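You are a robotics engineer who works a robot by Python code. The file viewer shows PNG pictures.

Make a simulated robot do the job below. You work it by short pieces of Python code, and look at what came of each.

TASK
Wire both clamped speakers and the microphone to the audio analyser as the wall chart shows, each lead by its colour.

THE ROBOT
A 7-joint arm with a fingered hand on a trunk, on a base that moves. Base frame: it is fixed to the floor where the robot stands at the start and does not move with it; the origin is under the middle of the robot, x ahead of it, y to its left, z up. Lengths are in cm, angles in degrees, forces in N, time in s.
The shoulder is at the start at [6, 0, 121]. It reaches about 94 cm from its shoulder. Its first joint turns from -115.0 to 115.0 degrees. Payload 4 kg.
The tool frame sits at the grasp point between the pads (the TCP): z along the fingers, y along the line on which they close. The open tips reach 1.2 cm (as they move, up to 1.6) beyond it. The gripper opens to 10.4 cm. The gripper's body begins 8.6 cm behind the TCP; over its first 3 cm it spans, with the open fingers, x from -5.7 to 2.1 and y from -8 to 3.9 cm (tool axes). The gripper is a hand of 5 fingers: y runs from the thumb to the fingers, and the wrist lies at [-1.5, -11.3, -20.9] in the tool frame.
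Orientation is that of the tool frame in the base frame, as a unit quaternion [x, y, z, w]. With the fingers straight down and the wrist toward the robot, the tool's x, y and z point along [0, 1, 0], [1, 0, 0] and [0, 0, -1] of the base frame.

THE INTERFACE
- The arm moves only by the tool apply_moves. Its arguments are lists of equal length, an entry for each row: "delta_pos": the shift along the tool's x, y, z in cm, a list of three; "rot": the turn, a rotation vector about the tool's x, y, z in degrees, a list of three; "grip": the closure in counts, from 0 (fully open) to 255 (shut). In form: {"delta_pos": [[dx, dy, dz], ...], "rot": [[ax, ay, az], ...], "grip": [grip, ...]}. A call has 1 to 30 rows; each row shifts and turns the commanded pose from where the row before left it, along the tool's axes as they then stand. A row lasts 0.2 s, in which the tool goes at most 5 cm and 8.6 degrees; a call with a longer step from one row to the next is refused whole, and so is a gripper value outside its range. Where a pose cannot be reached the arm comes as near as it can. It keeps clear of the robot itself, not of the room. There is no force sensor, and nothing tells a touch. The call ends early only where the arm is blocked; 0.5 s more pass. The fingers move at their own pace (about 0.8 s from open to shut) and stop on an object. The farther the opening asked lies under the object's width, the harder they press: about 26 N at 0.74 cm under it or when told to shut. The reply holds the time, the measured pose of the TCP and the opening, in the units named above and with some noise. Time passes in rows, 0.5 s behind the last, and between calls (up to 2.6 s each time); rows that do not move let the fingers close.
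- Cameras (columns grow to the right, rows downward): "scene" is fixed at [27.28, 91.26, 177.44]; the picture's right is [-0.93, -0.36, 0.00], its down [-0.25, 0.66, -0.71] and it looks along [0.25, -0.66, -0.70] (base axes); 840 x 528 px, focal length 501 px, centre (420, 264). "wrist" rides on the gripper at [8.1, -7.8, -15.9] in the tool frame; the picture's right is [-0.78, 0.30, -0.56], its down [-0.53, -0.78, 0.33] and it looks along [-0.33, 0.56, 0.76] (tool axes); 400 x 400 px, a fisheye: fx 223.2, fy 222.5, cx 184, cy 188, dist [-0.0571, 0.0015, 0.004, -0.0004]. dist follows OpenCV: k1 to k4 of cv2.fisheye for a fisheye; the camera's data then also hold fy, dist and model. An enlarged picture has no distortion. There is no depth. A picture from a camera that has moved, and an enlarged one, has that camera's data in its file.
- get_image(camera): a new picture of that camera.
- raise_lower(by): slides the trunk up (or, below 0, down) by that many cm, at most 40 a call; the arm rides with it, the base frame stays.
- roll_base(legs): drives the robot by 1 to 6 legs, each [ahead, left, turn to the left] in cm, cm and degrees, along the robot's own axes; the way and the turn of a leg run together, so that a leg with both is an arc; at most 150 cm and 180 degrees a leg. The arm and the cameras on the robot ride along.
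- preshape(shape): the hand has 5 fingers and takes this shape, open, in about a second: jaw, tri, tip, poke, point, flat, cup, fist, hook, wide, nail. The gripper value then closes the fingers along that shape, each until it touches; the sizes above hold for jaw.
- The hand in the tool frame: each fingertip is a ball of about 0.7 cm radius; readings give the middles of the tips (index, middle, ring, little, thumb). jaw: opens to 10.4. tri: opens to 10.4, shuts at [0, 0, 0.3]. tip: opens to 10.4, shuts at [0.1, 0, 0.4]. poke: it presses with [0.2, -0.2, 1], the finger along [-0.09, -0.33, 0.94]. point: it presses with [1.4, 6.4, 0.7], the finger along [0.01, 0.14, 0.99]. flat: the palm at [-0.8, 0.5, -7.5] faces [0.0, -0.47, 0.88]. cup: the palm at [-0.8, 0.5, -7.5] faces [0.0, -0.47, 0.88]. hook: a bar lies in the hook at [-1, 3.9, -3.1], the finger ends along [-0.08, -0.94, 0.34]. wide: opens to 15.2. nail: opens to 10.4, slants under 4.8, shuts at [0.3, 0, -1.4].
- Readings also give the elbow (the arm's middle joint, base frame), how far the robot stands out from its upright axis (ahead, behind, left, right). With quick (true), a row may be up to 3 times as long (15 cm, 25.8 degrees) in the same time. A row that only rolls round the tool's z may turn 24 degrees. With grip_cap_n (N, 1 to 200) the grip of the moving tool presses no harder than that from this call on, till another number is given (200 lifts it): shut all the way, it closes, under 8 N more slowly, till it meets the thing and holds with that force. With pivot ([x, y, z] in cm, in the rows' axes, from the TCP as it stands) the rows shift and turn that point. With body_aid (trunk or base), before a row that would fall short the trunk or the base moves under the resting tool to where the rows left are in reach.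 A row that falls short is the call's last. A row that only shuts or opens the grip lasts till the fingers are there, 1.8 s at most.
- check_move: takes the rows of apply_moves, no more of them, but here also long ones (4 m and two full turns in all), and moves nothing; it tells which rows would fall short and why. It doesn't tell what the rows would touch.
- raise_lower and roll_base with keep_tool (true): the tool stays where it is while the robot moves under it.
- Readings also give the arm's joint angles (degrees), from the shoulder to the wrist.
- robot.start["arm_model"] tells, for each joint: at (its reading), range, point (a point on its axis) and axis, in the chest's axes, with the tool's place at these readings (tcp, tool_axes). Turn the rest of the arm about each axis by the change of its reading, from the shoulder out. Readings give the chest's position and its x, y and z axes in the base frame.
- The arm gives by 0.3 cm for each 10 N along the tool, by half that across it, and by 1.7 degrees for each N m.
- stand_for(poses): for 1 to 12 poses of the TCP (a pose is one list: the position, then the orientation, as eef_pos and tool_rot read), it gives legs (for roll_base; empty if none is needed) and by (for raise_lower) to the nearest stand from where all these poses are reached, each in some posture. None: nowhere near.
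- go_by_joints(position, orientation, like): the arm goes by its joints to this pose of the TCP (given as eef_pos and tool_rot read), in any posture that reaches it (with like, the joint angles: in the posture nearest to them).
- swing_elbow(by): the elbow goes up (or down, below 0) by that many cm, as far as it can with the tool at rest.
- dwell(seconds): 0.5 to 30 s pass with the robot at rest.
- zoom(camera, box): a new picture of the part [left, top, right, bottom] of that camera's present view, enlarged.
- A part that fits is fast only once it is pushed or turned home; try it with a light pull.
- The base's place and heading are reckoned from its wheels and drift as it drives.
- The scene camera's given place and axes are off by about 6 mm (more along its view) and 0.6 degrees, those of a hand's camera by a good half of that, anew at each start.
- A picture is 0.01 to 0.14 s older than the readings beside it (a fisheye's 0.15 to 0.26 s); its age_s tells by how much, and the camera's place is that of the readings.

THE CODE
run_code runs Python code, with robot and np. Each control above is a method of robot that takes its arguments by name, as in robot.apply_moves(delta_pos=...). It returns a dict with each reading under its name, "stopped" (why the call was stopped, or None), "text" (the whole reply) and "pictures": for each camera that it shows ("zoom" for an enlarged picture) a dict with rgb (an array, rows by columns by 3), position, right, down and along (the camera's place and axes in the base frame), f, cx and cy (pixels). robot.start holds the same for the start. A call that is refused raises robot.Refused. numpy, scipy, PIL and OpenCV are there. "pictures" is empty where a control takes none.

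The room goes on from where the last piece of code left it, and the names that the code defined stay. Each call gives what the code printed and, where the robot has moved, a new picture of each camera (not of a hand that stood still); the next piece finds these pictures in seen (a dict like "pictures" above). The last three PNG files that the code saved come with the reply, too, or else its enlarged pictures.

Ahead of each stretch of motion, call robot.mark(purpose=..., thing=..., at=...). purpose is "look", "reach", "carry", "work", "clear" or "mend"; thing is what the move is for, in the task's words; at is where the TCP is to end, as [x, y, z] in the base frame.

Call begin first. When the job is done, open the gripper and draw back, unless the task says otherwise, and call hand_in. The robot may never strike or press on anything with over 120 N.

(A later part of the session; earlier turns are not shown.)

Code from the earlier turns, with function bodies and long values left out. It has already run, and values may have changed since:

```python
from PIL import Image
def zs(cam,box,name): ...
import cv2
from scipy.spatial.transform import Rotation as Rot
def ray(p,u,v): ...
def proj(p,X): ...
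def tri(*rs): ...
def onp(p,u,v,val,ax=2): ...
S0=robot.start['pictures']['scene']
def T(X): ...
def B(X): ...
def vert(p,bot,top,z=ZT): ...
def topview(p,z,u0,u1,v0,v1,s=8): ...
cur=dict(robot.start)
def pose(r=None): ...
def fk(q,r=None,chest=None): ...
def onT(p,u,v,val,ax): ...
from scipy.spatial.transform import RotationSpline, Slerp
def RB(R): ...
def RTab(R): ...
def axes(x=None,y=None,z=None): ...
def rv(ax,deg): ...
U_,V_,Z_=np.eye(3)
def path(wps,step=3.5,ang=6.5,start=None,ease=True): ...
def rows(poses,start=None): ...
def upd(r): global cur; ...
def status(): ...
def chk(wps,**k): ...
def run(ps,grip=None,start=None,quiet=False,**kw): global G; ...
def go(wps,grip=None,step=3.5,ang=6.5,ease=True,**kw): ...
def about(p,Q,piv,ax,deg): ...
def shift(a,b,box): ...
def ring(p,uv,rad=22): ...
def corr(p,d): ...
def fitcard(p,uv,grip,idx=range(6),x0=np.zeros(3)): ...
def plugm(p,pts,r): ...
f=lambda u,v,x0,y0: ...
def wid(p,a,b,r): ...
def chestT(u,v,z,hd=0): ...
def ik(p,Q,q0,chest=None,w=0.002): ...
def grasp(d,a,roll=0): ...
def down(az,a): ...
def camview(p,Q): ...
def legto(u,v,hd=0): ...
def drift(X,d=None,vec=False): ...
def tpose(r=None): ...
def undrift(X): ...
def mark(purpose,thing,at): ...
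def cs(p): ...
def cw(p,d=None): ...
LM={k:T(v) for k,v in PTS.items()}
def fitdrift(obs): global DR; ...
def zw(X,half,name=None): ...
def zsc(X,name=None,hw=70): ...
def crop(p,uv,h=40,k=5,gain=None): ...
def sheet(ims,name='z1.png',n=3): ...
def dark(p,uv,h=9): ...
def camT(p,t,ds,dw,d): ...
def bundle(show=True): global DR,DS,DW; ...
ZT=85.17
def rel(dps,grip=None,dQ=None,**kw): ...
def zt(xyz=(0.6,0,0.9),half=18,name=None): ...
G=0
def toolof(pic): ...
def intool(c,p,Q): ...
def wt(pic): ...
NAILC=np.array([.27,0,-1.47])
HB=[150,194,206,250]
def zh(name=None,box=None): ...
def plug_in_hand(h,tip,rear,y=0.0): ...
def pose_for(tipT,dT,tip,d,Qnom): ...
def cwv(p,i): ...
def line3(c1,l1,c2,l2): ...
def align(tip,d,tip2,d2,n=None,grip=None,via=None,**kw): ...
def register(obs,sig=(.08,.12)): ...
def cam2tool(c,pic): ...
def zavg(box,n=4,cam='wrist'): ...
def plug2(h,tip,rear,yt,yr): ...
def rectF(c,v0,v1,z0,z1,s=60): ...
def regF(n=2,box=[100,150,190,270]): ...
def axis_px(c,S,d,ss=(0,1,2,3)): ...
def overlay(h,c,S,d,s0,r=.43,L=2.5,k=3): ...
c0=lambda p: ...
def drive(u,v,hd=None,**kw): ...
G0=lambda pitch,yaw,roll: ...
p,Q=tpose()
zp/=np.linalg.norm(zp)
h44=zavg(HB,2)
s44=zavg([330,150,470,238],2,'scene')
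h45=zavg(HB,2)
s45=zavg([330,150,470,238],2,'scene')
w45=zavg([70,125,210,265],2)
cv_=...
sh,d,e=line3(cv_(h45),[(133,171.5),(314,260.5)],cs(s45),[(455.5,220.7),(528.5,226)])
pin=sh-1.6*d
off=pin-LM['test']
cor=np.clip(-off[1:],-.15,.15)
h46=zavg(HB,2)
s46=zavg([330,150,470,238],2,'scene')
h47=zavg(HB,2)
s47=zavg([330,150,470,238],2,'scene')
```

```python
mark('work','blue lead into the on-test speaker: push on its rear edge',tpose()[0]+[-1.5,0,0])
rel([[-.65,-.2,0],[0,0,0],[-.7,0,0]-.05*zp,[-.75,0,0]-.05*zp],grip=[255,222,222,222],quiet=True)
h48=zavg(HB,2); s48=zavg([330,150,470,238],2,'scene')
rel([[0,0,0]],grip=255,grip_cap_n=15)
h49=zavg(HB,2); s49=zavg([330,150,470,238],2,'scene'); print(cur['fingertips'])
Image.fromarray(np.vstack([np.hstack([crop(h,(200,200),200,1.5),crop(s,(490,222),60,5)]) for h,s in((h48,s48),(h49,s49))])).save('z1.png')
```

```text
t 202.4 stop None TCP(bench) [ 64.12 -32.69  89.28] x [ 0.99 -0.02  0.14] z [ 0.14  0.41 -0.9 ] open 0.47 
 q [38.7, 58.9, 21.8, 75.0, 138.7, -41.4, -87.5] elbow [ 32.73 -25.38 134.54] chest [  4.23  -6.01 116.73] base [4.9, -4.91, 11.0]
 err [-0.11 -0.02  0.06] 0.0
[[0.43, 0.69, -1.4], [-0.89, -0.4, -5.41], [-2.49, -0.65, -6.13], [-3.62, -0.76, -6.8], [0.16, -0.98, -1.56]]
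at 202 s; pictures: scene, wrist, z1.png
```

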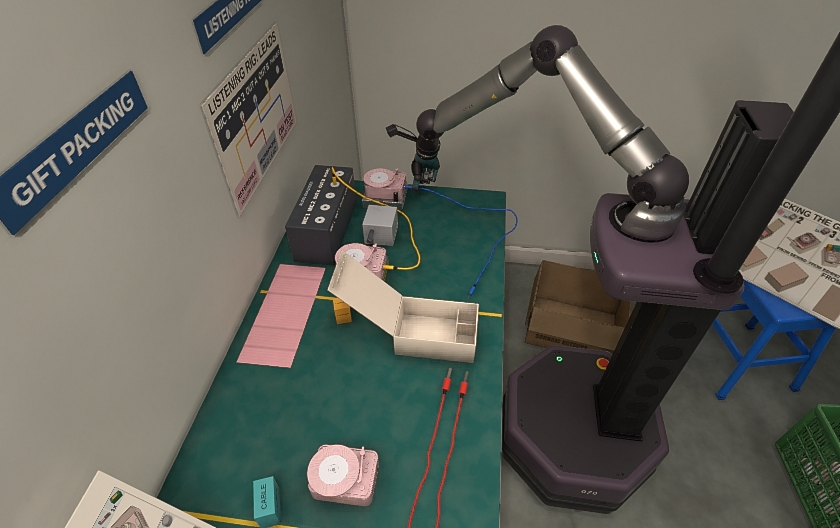

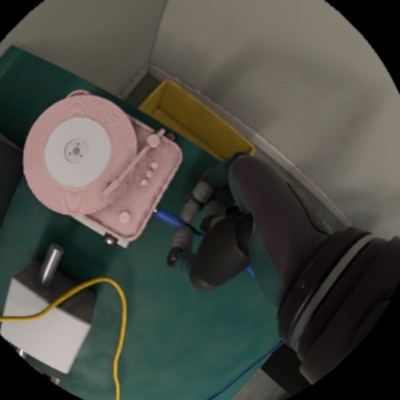

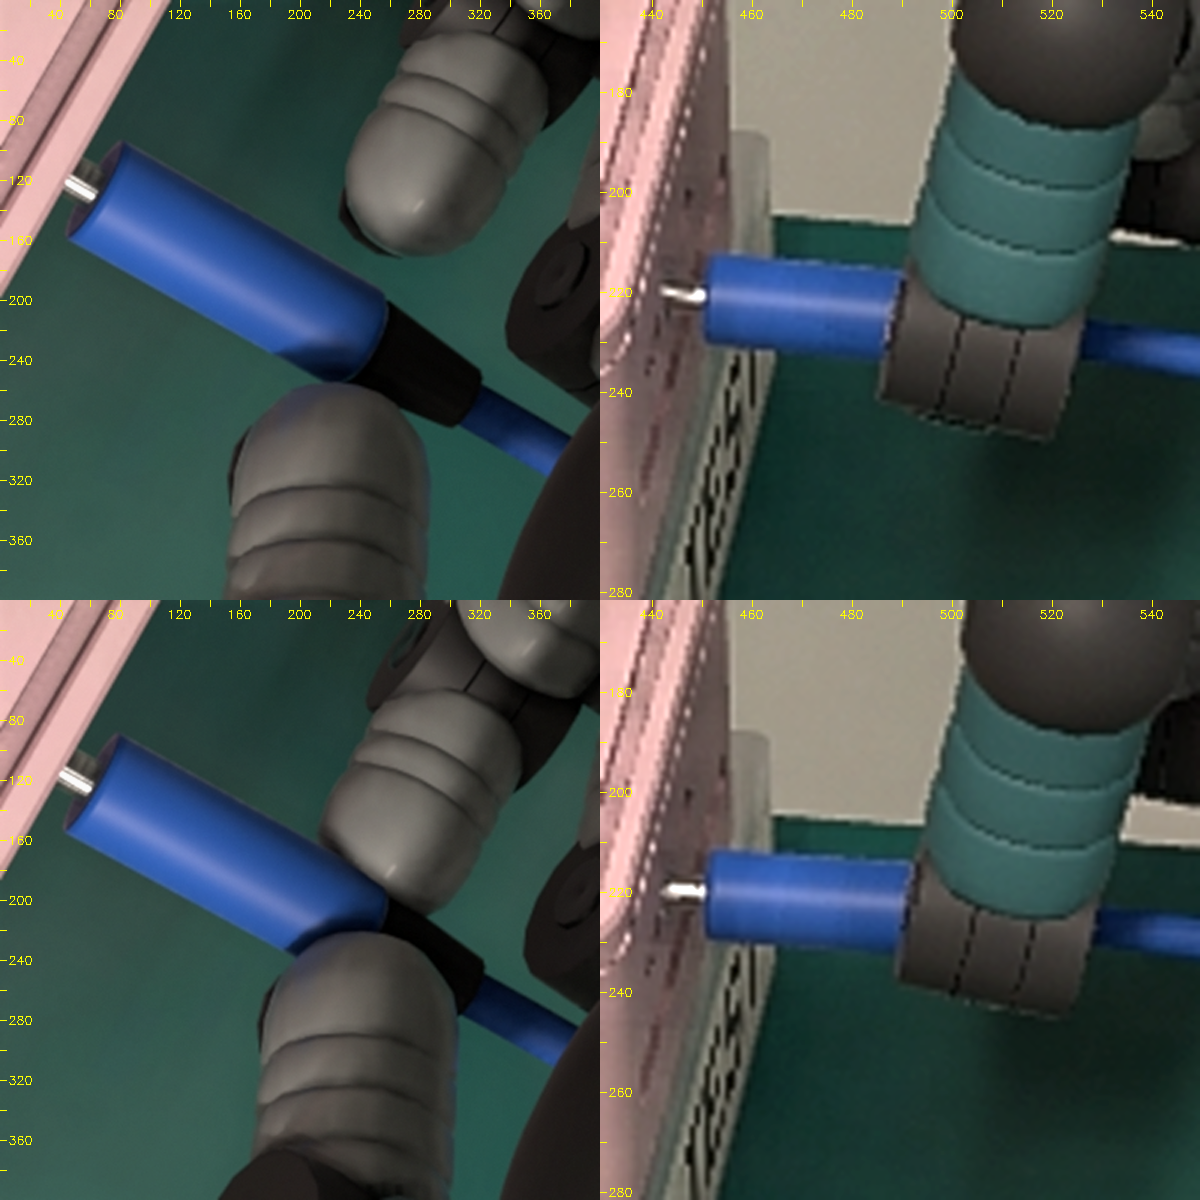

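```python
mark('work','blue lead into the on-test speaker',tpose()[0]+[.6,0,0])
rel([[.1,.12,-.06],[.3,.03,0],[.3,0,0],[.25,0,0],[.2,0,0]])
h50=zavg(HB,2); s50=zavg([330,150,470,238],2,'scene'); print(cur['fingertips'])
Image.fromarray(np.hstack([crop(h50,(200,200),200,2),crop(s50,(480,222),50,8)])).save('z1.png')
```

```text
t 203.7 stop None TCP(bench) [ 64.74 -32.88  89.1 ] x [ 0.99 -0.03  0.14] z [ 0.14  0.41 -0.9 ] open 0.46 
 q [38.1, 60.2, 22.0, 72.8, 138.7, -42.6, -87.5] elbow [ 33.11 -25.7  134.08] chest [  3.95  -6.11 116.67] base [4.87, -4.91, 11.0]
 err [-0.53 -0.34 -0.12] 0.36
[[0.43, 0.69, -1.4], [-0.87, -0.24, -5.98], [-2.54, -0.45, -6.67], [-3.73, -0.44, -7.15], [-0.02, -1.11, -1.72]]
at 204 s; pictures: scene, wrist, z1.png
```

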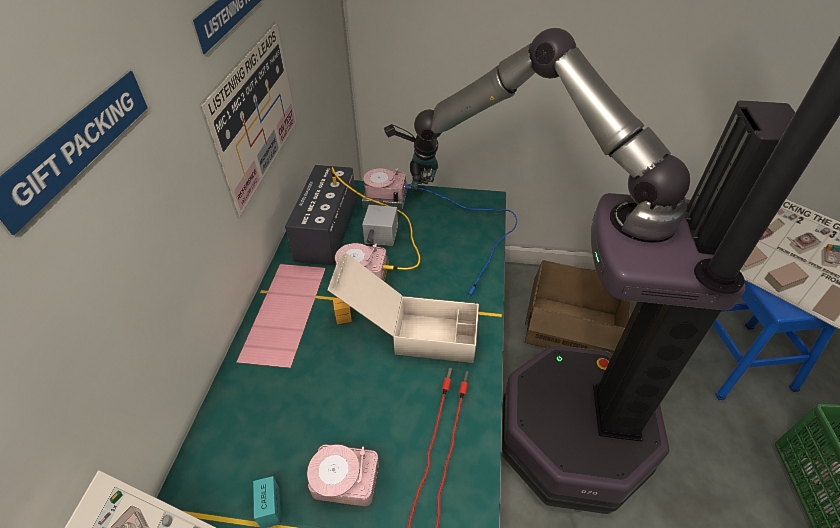

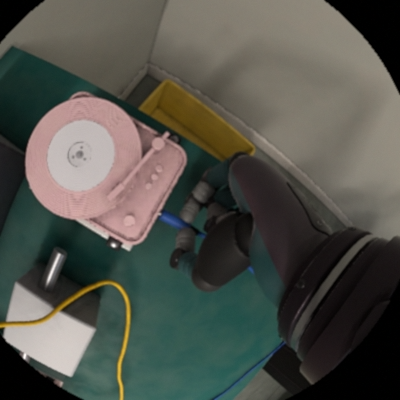

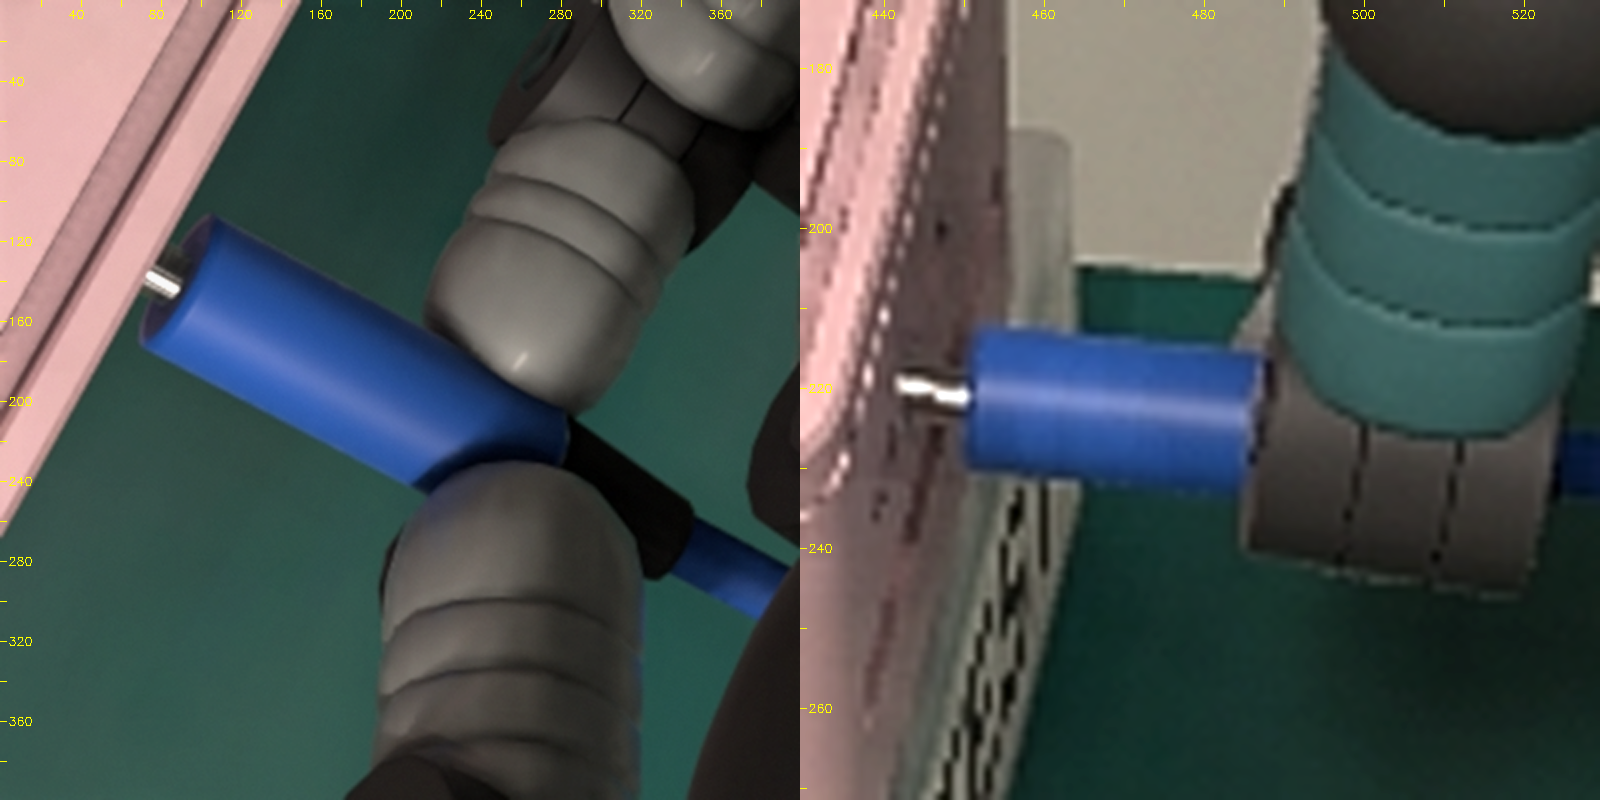

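```python
import inspect
status()
print(G,zp)
```

```text
t 203.7 stop None TCP(bench) [ 64.74 -32.88  89.1 ] x [ 0.99 -0.03  0.14] z [ 0.14  0.41 -0.9 ] open 0.46 
 q [38.1, 60.2, 22.0, 72.8, 138.7, -42.6, -87.5] elbow [ 33.11 -25.7  134.08] chest [  3.95  -6.11 116.67] base [4.87, -4.91, 11.0]
255 [ 0.    0.41 -0.91]
at 204 s; pictures: none, as the robot has not moved
```

```python
s=zavg([330,150,470,238],3,'scene'); h=zavg(HB,3)
Image.fromarray(s['rgb']).save('a.png'); Image.fromarray(h['rgb']).save('b.png')
Image.fromarray(crop(s,(460,220),50,7)).save('c.png')
```

```text
at 204 s; pictures: a.png, b.png, c.png
```

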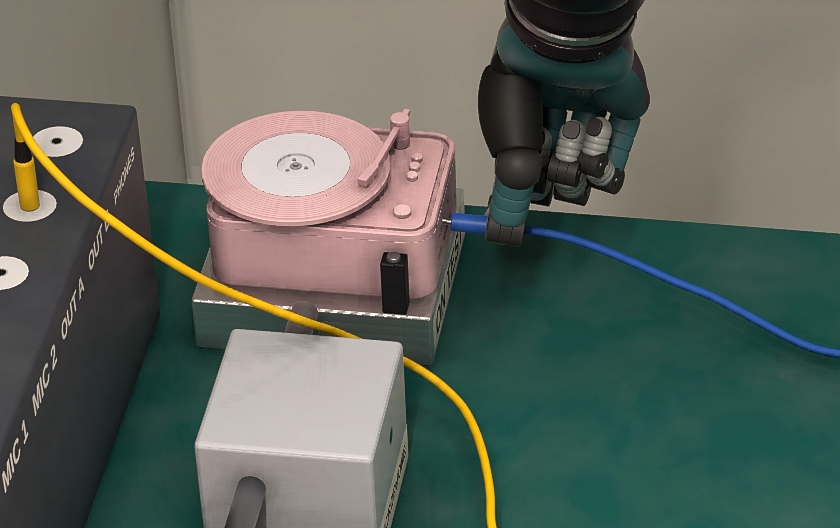

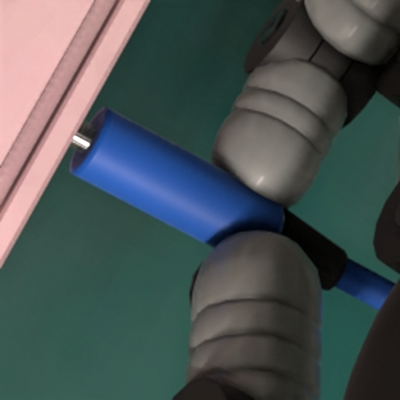

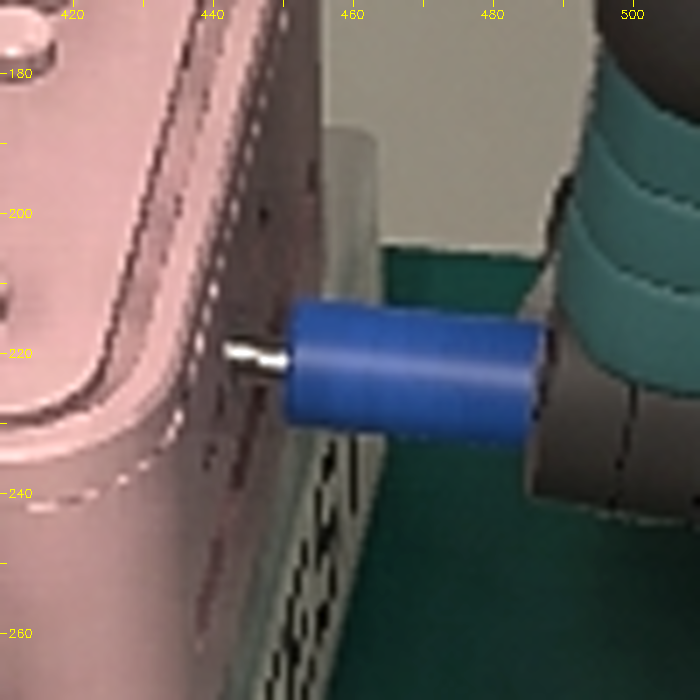

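```python
mark('work','blue lead plug into the on-test speaker',[65.2,-32.9,89.1])
p0,_=tpose()
r=rel([[.12,0,0],[.13,0,0]],grip=255,grip_cap_n=17,quiet=True); status(); print(tpose()[0]-p0)
def look():
    s=zavg([330,150,470,238],3,'scene'); h=zavg(HB,3)
    Image.fromarray(h['rgb']).save('b.png'); Image.fromarray(crop(s,(460,220),50,7)).save('c.png'); return s,h
s,h=look()
```

```text
t 204.3 stop None TCP(bench) [ 64.89 -32.95  89.13] x [ 0.99 -0.03  0.14] z [ 0.14  0.4  -0.9 ] open 0.33 
 q [38.1, 60.3, 22.0, 72.5, 138.7, -42.8, -87.5] elbow [ 33.35 -25.91 134.  ] chest [  3.93  -6.11 116.67] base [4.89, -4.91, 11.0]
[ 0.15 -0.07  0.03]
at 204 s; pictures: scene, wrist, b.png, c.png
```

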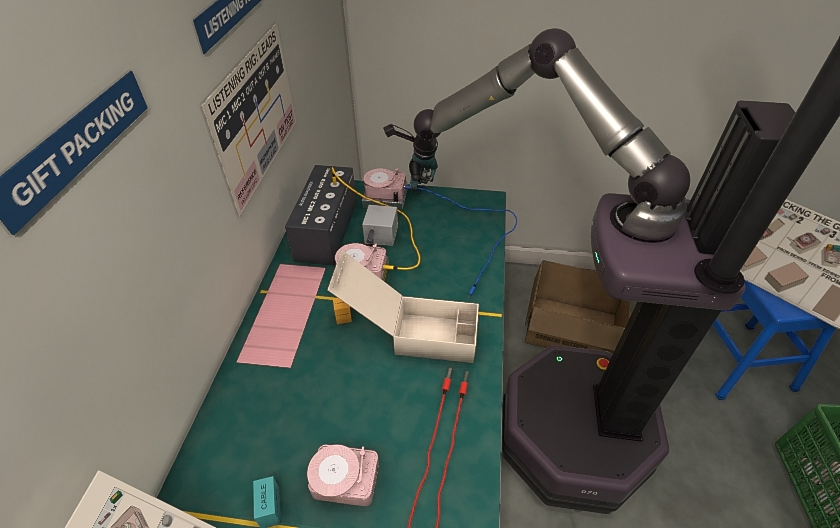

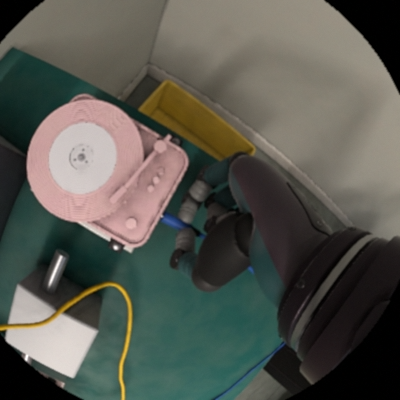

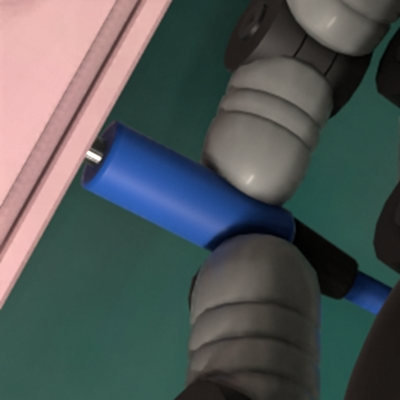

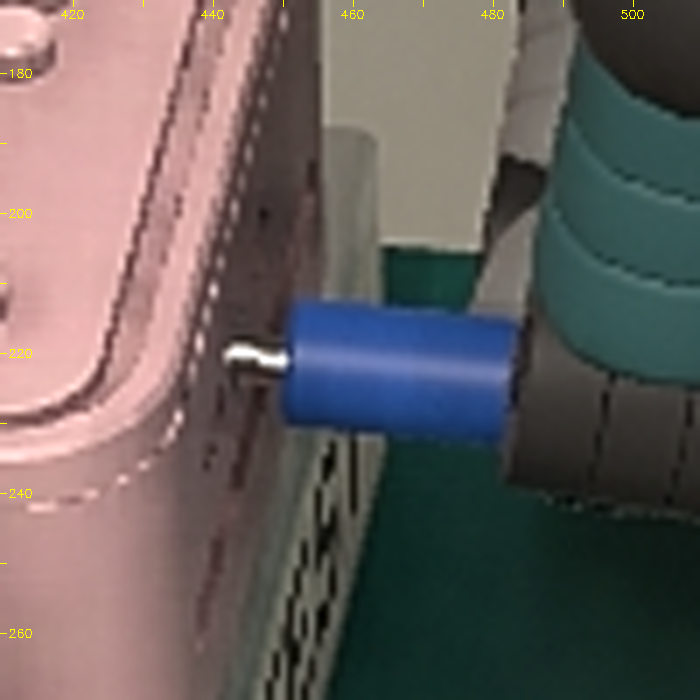

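```python
c=cs(s)
for k in (0,0.35,1.35,2.0,2.85): print(k,proj(c,LM['test']-k*U_))
cwh=cw(h)
for k in (0,0.35,1.35,2.0,2.85): print(k,proj(cwh,LM['test']-k*U_))
s6=zavg([385,172,425,197],4,'scene'); Image.fromarray(s6['rgb']).save('a.png')
# edges of blue body
def bluemask(im):
    a=im.astype(float); return (a[...,2]-a[...,0])
b=bluemask(s['rgb'])
for x in range(452,484,4):
    col=b[205:240,x]; w=np.clip((col-10)/50,0,1); ys=np.arange(205,240)
    print(x, round((w*ys).sum()/w.sum(),2), round(w.sum(),1))
Image.fromarray(crop(h,(190,200),130,3)).save('b.png')
print({k:v for k,v in cur.items() if 'tip' in k or 'finger' in k})
```

```text
0 [443.22 220.36]
0.35 [450.34 220.92]
1.35 [470.69 222.55]
2.0 [483.93 223.6 ]
2.85 [501.26 224.99]
0 [ 69.16 144.49]
0.35 [ 94.35 158.5 ]
1.35 [165.22 197.91]
2.0 [210.42 223.04]
2.85 [268.53 255.36]
452 221.22 17.2
456 221.29 18.0
460 221.65 18.3
464 222.08 18.6
468 222.52 23.2
472 222.45 24.0
476 223.06 22.7
480 224.41 19.0
{'fingertips': [[0.51, 0.68, -1.46], [-0.87, -0.24, -5.98], [-2.54, -0.45, -6.67], [-3.73, -0.44, -7.15], [-0.01, -1.13, -1.64]]}
at 204 s; pictures: a.png, b.png
```

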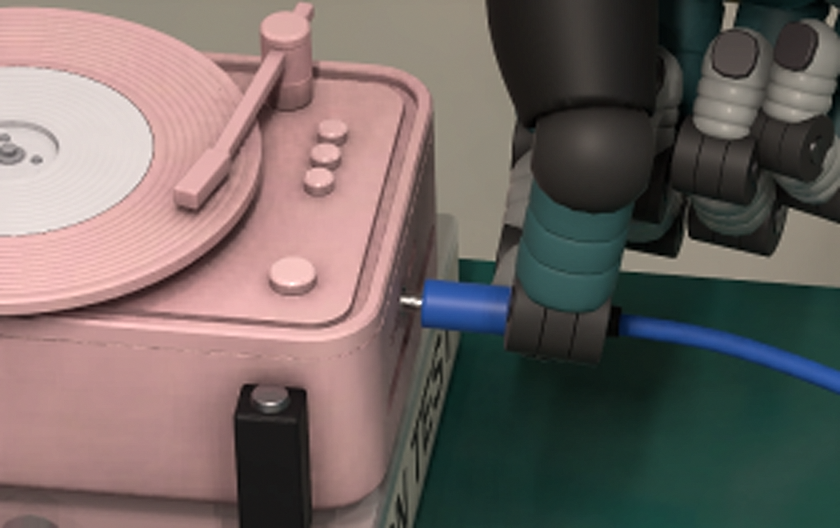

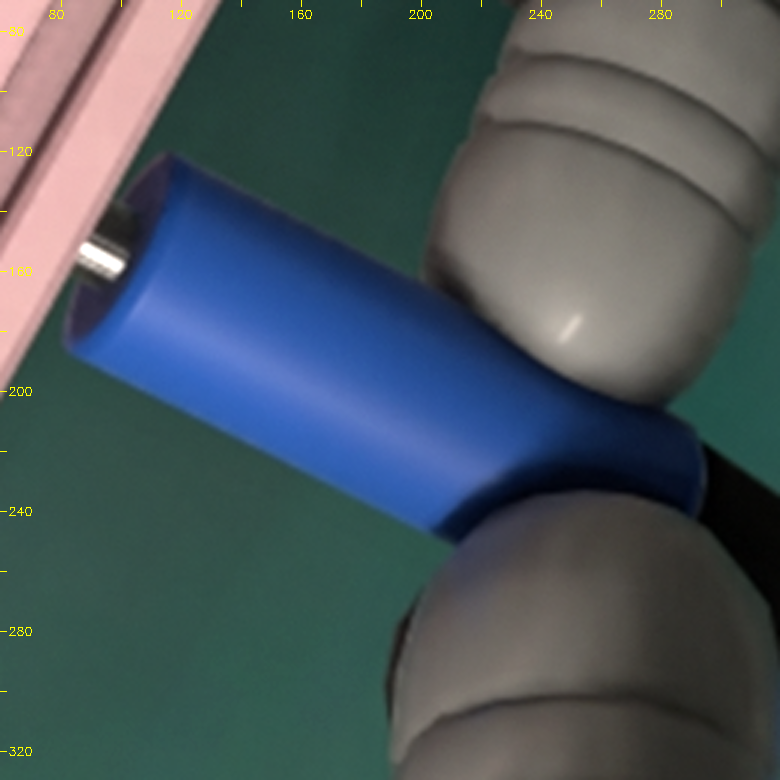

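```python
p0,_=tpose()
r=rel([[0,.09,.04],[0,.09,.04]],grip=255,quiet=True); status(); print(tpose()[0]-p0,cur['fingertips'])
s,h=look(); Image.fromarray(crop(h,(190,200),130,3)).save('b.png')
```

```text
t 205.3 stop None TCP(bench) [ 65.2  -32.64  89.31] x [ 0.99 -0.03  0.14] z [ 0.14  0.41 -0.9 ] open 0.35 
 q [37.9, 60.2, 22.1, 72.3, 138.7, -43.0, -87.4] elbow [ 33.32 -25.71 134.21] chest [  4.03  -6.17 116.67] base [4.91, -4.91, 11.0]
[0.31 0.31 0.18] [[0.43, 0.73, -1.48], [-0.87, -0.24, -5.98], [-2.54, -0.45, -6.67], [-3.73, -0.44, -7.15], [0.13, -0.94, -1.64]]
at 205 s; pictures: scene, wrist, c.png, b.png
```

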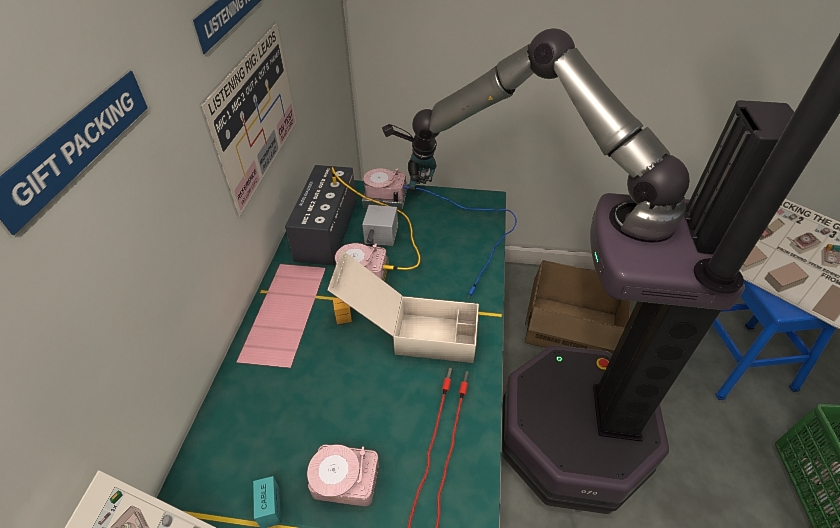

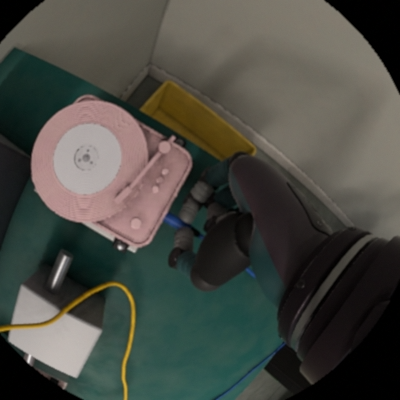

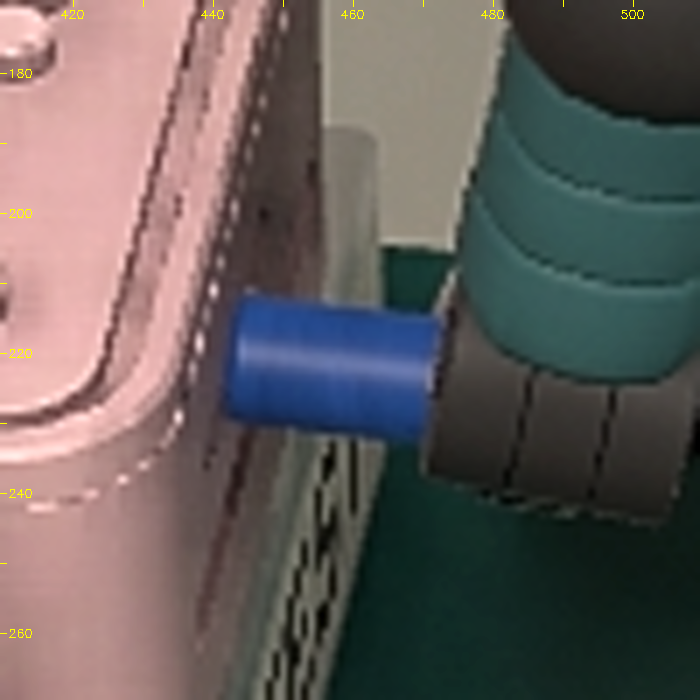

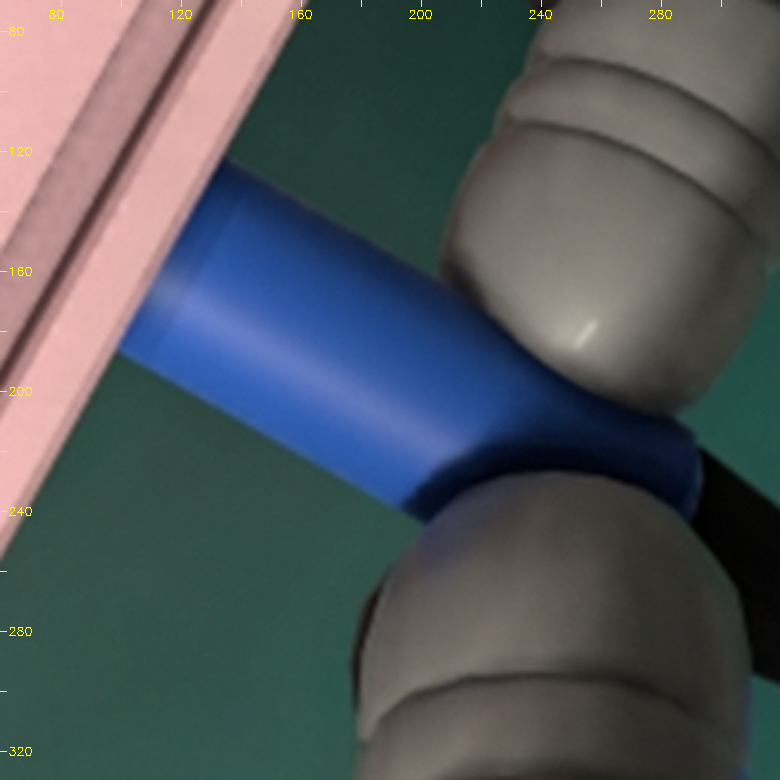

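```python
p0,_=tpose()
r=rel([[.1,.02,.01],[0,0,0]],grip=255,quiet=True); print(tpose()[0]-p0,cur['fingertips'])
s1=zavg([330,150,470,238],3,'scene')
r=rel([[-.3,-.07,-.05],[-.3,-.07,-.05],[-.15,0,0]],grip=255,quiet=True); status(); print(tpose()[0]-p0,cur['fingertips'])
s,h=look(); Image.fromarray(crop(h,(190,200),130,3)).save('b.png')
sheet([crop(s1,(460,220),40,7),crop(s,(460,220),40,7)],'c.png',2)
```

```text
[ 0.03  0.01 -0.01] [[0.43, 0.73, -1.48], [-0.87, -0.24, -5.98], [-2.54, -0.45, -6.67], [-3.73, -0.44, -7.15], [0.13, -0.94, -1.64]]
t 206.6 stop None TCP(bench) [ 65.   -32.81  89.14] x [ 0.99 -0.02  0.14] z [ 0.14  0.41 -0.9 ] open 0.41 
 q [38.2, 60.0, 22.2, 73.0, 138.5, -42.4, -87.4] elbow [ 32.98 -25.74 134.08] chest [  4.09  -6.15 116.67] base [4.9, -4.91, 11.1]
[-0.2  -0.16 -0.17] [[0.47, 0.67, -1.42], [-0.87, -0.24, -5.98], [-2.54, -0.45, -6.67], [-3.73, -0.44, -7.15], [0.29, -1.06, -1.58]]
at 207 s; pictures: scene, wrist, b.png, c.png
```

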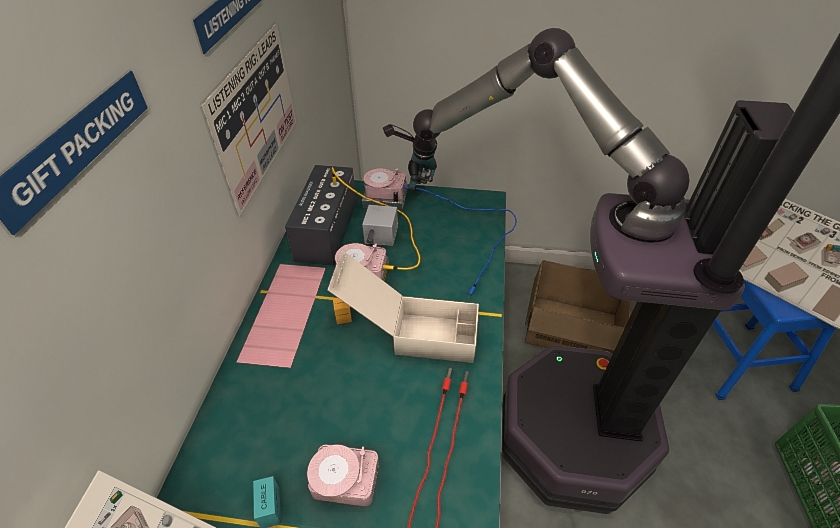

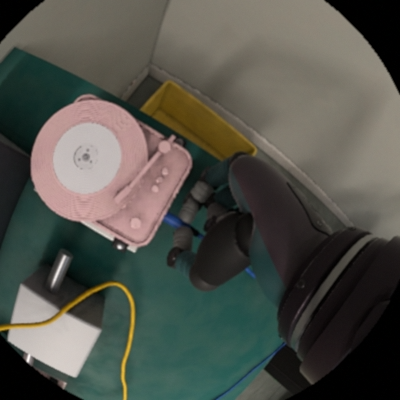

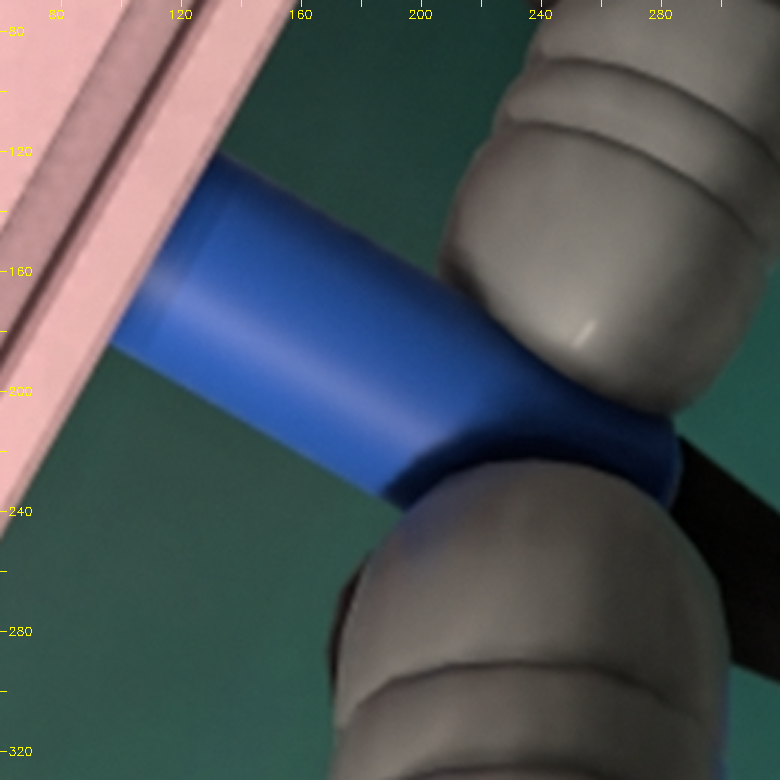

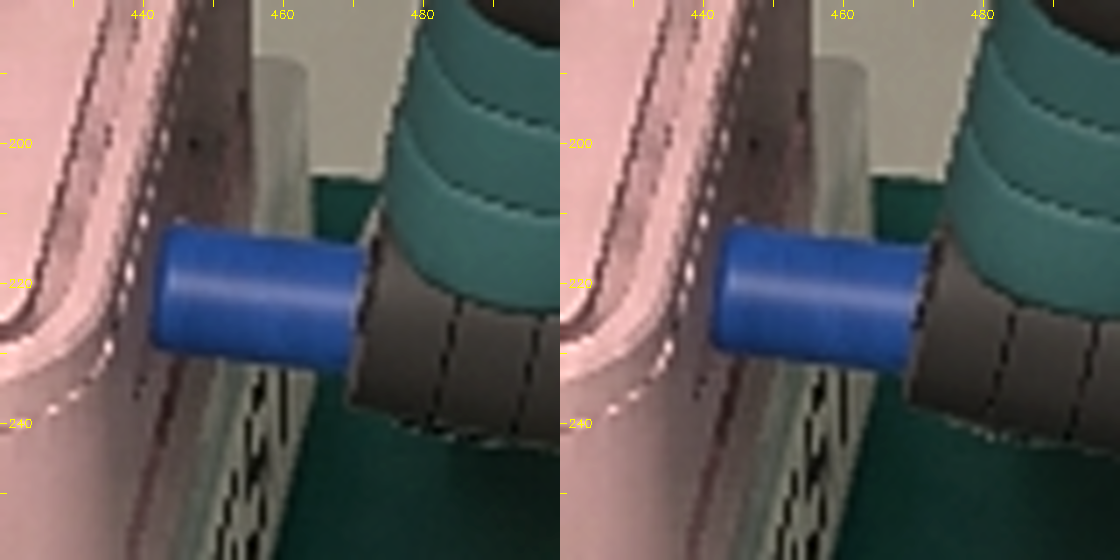

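```python
sb=zavg([440,262,510,306],4,'scene'); Image.fromarray(sb['rgb']).save('a.png')
sa=zavg([290,140,570,316],3,'scene'); Image.fromarray(sa['rgb']).save('b.png')
```

```text
at 207 s; pictures: a.png, b.png
```

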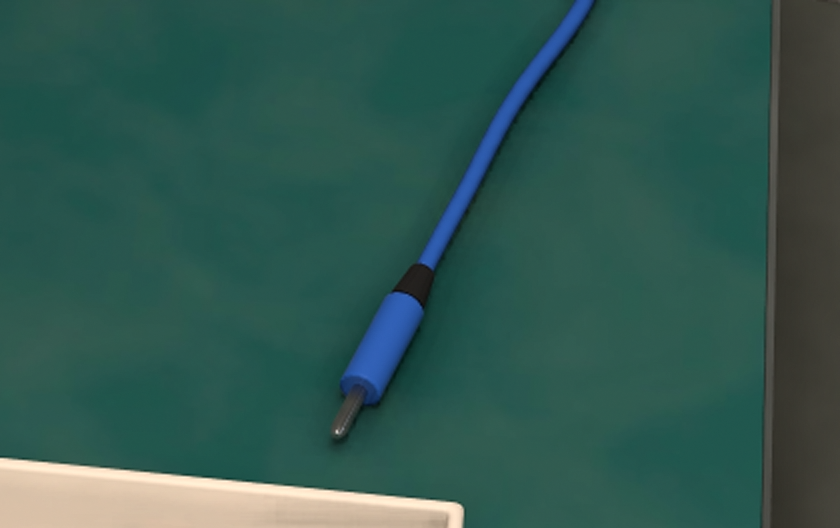

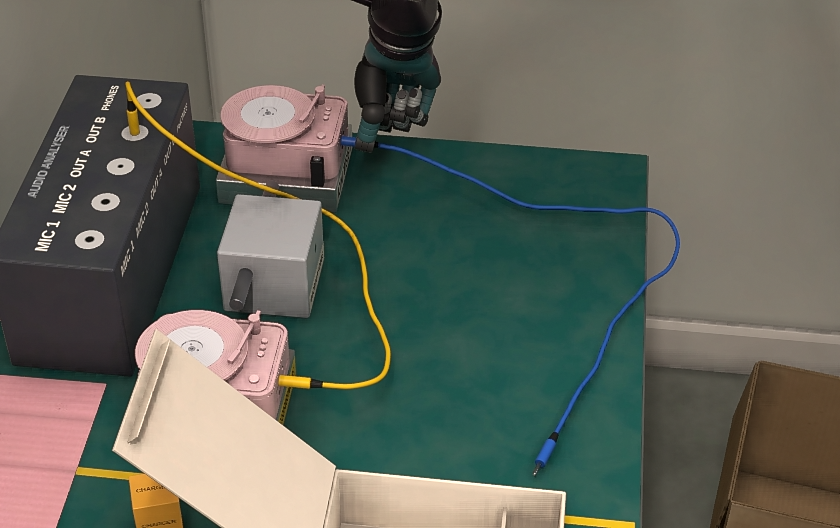

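```python
c=cs(sb); zc=ZT+.43
tipb=onp(c,337,439,zc); shb=onp(c,359,389,zc); rb=onp(c,408,302,zc)
db=(shb-rb)/np.linalg.norm(shb-rb); print(tipb,shb,rb,db,np.linalg.norm(tipb-shb),np.linalg.norm(shb-rb))
print(NAILC)
Qg=grasp(db*[1,1,0],25); pin=shb-1.55*db; pin[2]=ZT+.95
pg=pin-Qg.apply(NAILC); print(pg)
p,Q=tpose()
zz=Q.apply([0,0,1])
W=[(p-2.2*zz,Q),(p+[-3,0,7],Q),(pg+[3,-12,10],Slerp([0,1],Rot.concatenate([Q,Qg]))(.7)),(pg+[0,0,3.5],Qg)]
chk(W)
cc=cw(h); print('cam',cc['position'],proj(cs(S0),cc['position']))
z=zavg([375,112,435,150],3,'scene'); im=z['rgb'].copy(); q=proj(cs(z),cc['position']); cv2.circle(im,(int(q[0]),int(q[1])),4,(255,0,255),-1)
for a,col in ((cc['along'],(255,255,0)),(cc['right'],(255,0,0)),(cc['down'],(0,255,0))):
    q2=proj(cs(z),cc['position']+2*a); cv2.line(im,(int(q[0]),int(q[1])),(int(q2[0]),int(q2[1])),col,1)
Image.fromarray(im).save('a.png')
```

```text
[45.91  3.06 85.6 ] [45.55  1.64 85.6 ] [44.69 -0.9  85.6 ] [0.32 0.95 0.  ] 1.4572864314741043 2.6812109972985385
[ 0.27  0.   -1.47]
[45.17  0.53 84.67]
17 every row is in reach
fingertips at the last pose, as now bent (base frame): [[45.3, 10.0, 89.8], [44.0, 6.9, 93.3], [43.6, 5.2, 93.2], [43.3, 4.0, 93.2], [43.5, 9.9, 89.9]]
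cam [ 70.48 -32.42 108.45] [390.19 132.83]
at 207 s; pictures: scene, wrist, a.png
```

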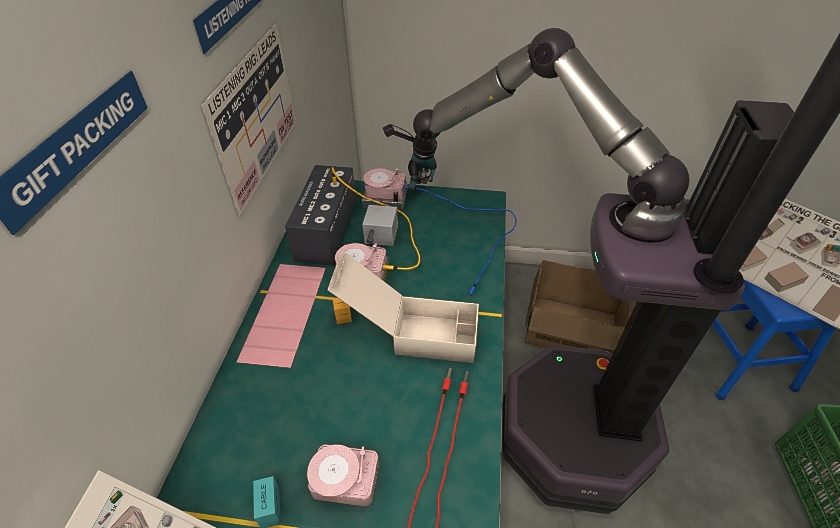

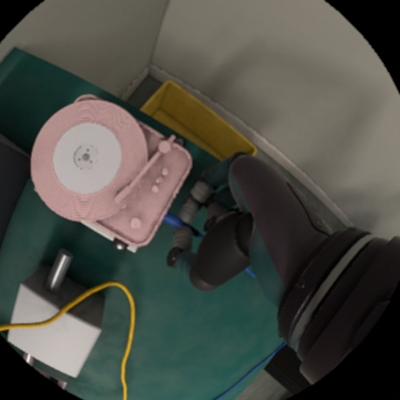

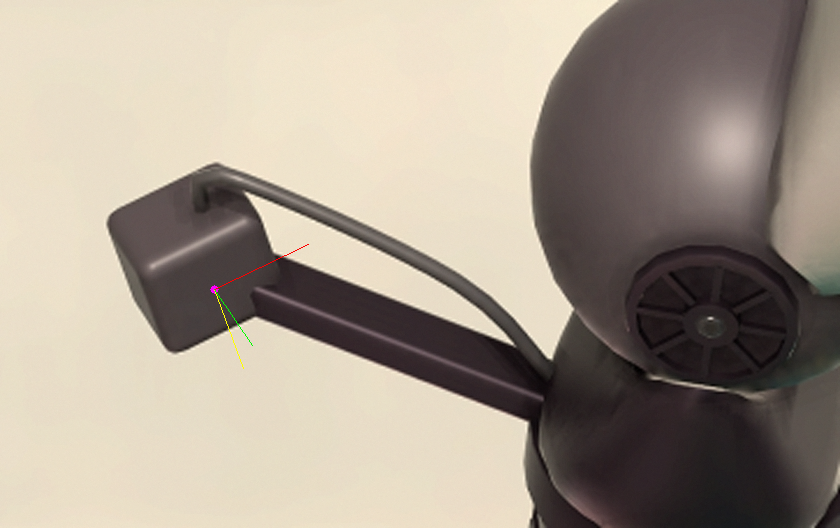

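```python
mark('clear','blue lead plug in the on-test speaker',p-2.2*zz)
r=rel([[.15,0,0]],grip=255,quiet=True) if False else None
r=rel([[0,0,0]],grip=205,quiet=True)
p,Q=tpose()
mark('reach','free plug of the blue lead',pg+[0,0,2.2])
W=[(p-2.5*zz,Q),(p+[-3.5,1,7],Slerp([0,1],Rot.concatenate([Q,Qg]))(.08)),(pg+[3,-10,9.5],Slerp([0,1],Rot.concatenate([Q,Qg]))(.8)),(pg+[0,0,2.2],Qg)]
ps=path(W,step=3.2); n=len(ps); print(n)
r=run(ps,[205]*4+[214]*(n-4))
print(cur['fingertips'])
h=zavg([130,170,230,270],2); Image.fromarray(h['rgb']).save('b.png')
s=zavg([330,150,470,238],3,'scene'); Image.fromarray(crop(s,(470,220),60,6)).save('c.png')
```

```text
18
t 212.2 stop None TCP(bench) [45.07  0.51 87.06] x [0.29 0.86 0.43] z [ 0.14  0.4  -0.9 ] open 1.66 
 q [-31.2, 53.8, -26.9, 139.3, 164.0, 56.2, -115.4] elbow [ 34.33   7.7  137.38] chest [  4.18  -5.87 116.77] base [4.9, -4.91, 11.0]
 err [-0.11 -0.02  0.19] 0.3
[[0.31, 1.5, -1.46], [-0.9, -0.38, -4.63], [-2.53, -0.79, -5.56], [-3.63, -0.85, -6.12], [0.23, -1.55, -1.55]]
at 212 s; pictures: scene, wrist, b.png, c.png
```

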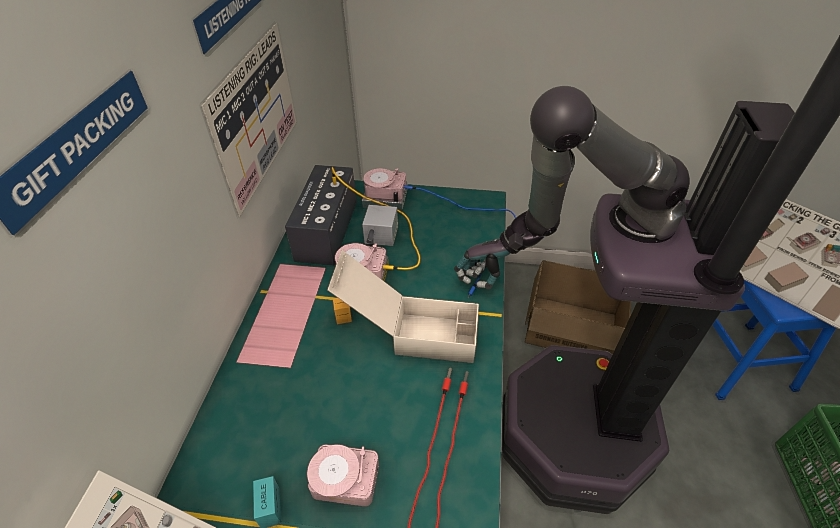

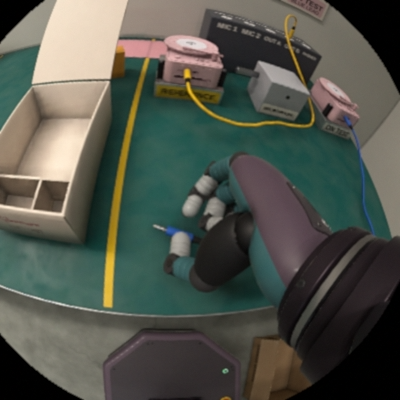

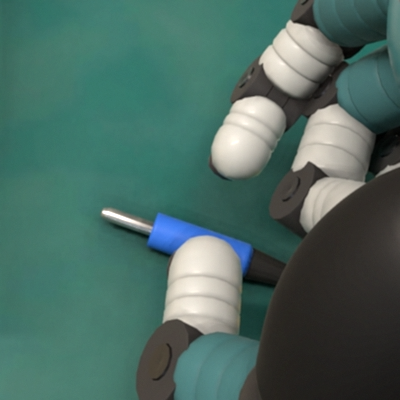

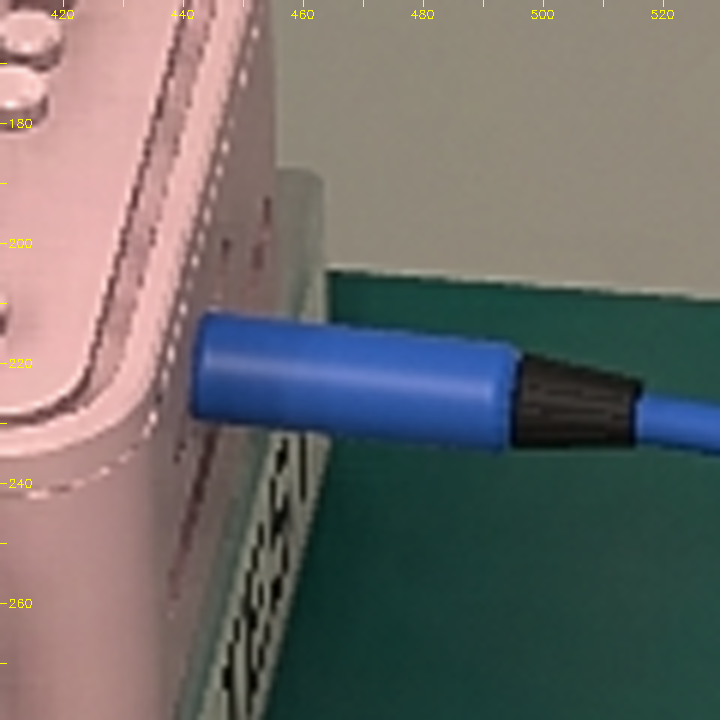

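```python
c=cw(h); t2=onp(c,102,213,zc); s2=onp(c,156.5,232,zc); r2=onp(c,247,260.5,zc)
print(t2,s2,r2,(t2-r2)/np.linalg.norm(t2-r2),np.linalg.norm(t2-s2),np.linalg.norm(s2-r2))
print(tri(ray(c,102,213),ray(cs(sb),337,439)),tri(ray(c,156.5,232),ray(cs(sb),359,389)))
p,Q=tpose(); ft=np.array(cur['fingertips']); print(p+Q.apply(ft[0]),p+Q.apply(ft[4]))
s=zavg([440,262,510,306],3,'scene'); im=s['rgb'].copy()
for X in (p+Q.apply(ft[0]),p+Q.apply(ft[4])):
    q=proj(cs(s),X); cv2.circle(im,(int(q[0]),int(q[1])),3,(255,0,255),-1)
Image.fromarray(im).save('a.png')
im=cv2.resize(h['rgb'],None,fx=2,fy=2)
for X in (p+Q.apply(ft[0]),p+Q.apply(ft[4])):
    q=proj(c,X)*2; cv2.circle(im,(int(q[0]),int(q[1])),3,(255,0,255),-1)
Image.fromarray(im).save('b.png')
```

```text
[45.79  2.78 85.6 ] [45.34  1.38 85.6 ] [44.68 -0.93 85.6 ] [0.29 0.96 0.  ] 1.4636147072438845 2.404834295821468
(array([45.91,  2.77, 85.28]), [0.01, 0.01]) (array([45.52,  1.33, 85.22]), [0.03, 0.03])
[46.38 -0.29 88.51] [43.45  0.58 88.56]
at 212 s; pictures: a.png, b.png
```

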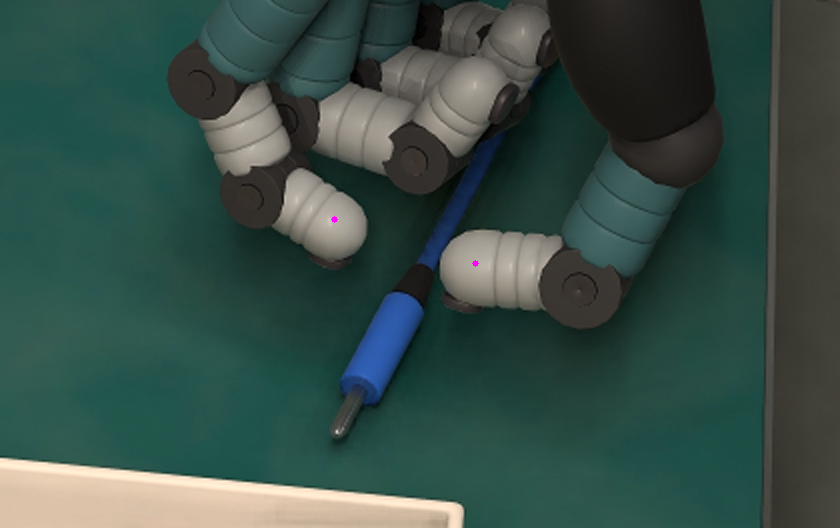

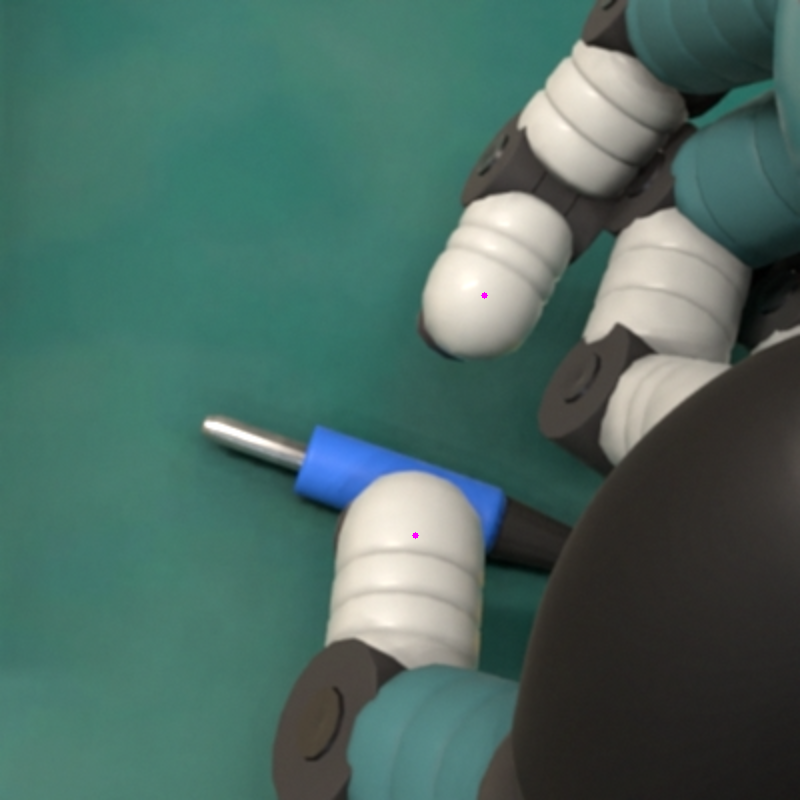

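```python
p,Q=tpose(); d=np.array([.03,-.27,-2.45])
mark('reach','free plug of the blue lead',p+d)
r=rel([[.03,-.2,-.8],[0,-.07,-.9],[0,0,-.5],[0,0,-.25]],grip=214,grip_cap_n=6)
print(cur['fingertips'])
h=zavg([130,170,230,270],2); Image.fromarray(cv2.resize(h['rgb'],None,fx=2,fy=2)).save('b.png')
s=zavg([440,262,510,306],3,'scene'); Image.fromarray(s['rgb']).save('a.png')
p,Q=tpose(); ft=np.array(cur['fingertips']); print(p+Q.apply(ft[0]),p+Q.apply(ft[4]))
```

```text
t 214.2 stop None TCP(bench) [45.16  0.3  84.47] x [0.29 0.86 0.43] z [ 0.13  0.4  -0.9 ] open 1.66 
 q [-46.4, 69.1, -39.5, 136.9, 163.7, 64.2, -96.6] elbow [ 33.61  16.61 129.05] chest [  3.96  -5.96 116.68] base [4.9, -4.91, 11.0]
 err [ 0.06  0.06 -0.14] 0.11
[[0.31, 1.5, -1.46], [-0.9, -0.38, -4.63], [-2.53, -0.79, -5.56], [-3.63, -0.85, -6.12], [0.23, -1.55, -1.55]]
[46.47 -0.5  85.92] [43.55  0.37 85.97]
at 214 s; pictures: scene, wrist, b.png, a.png
```

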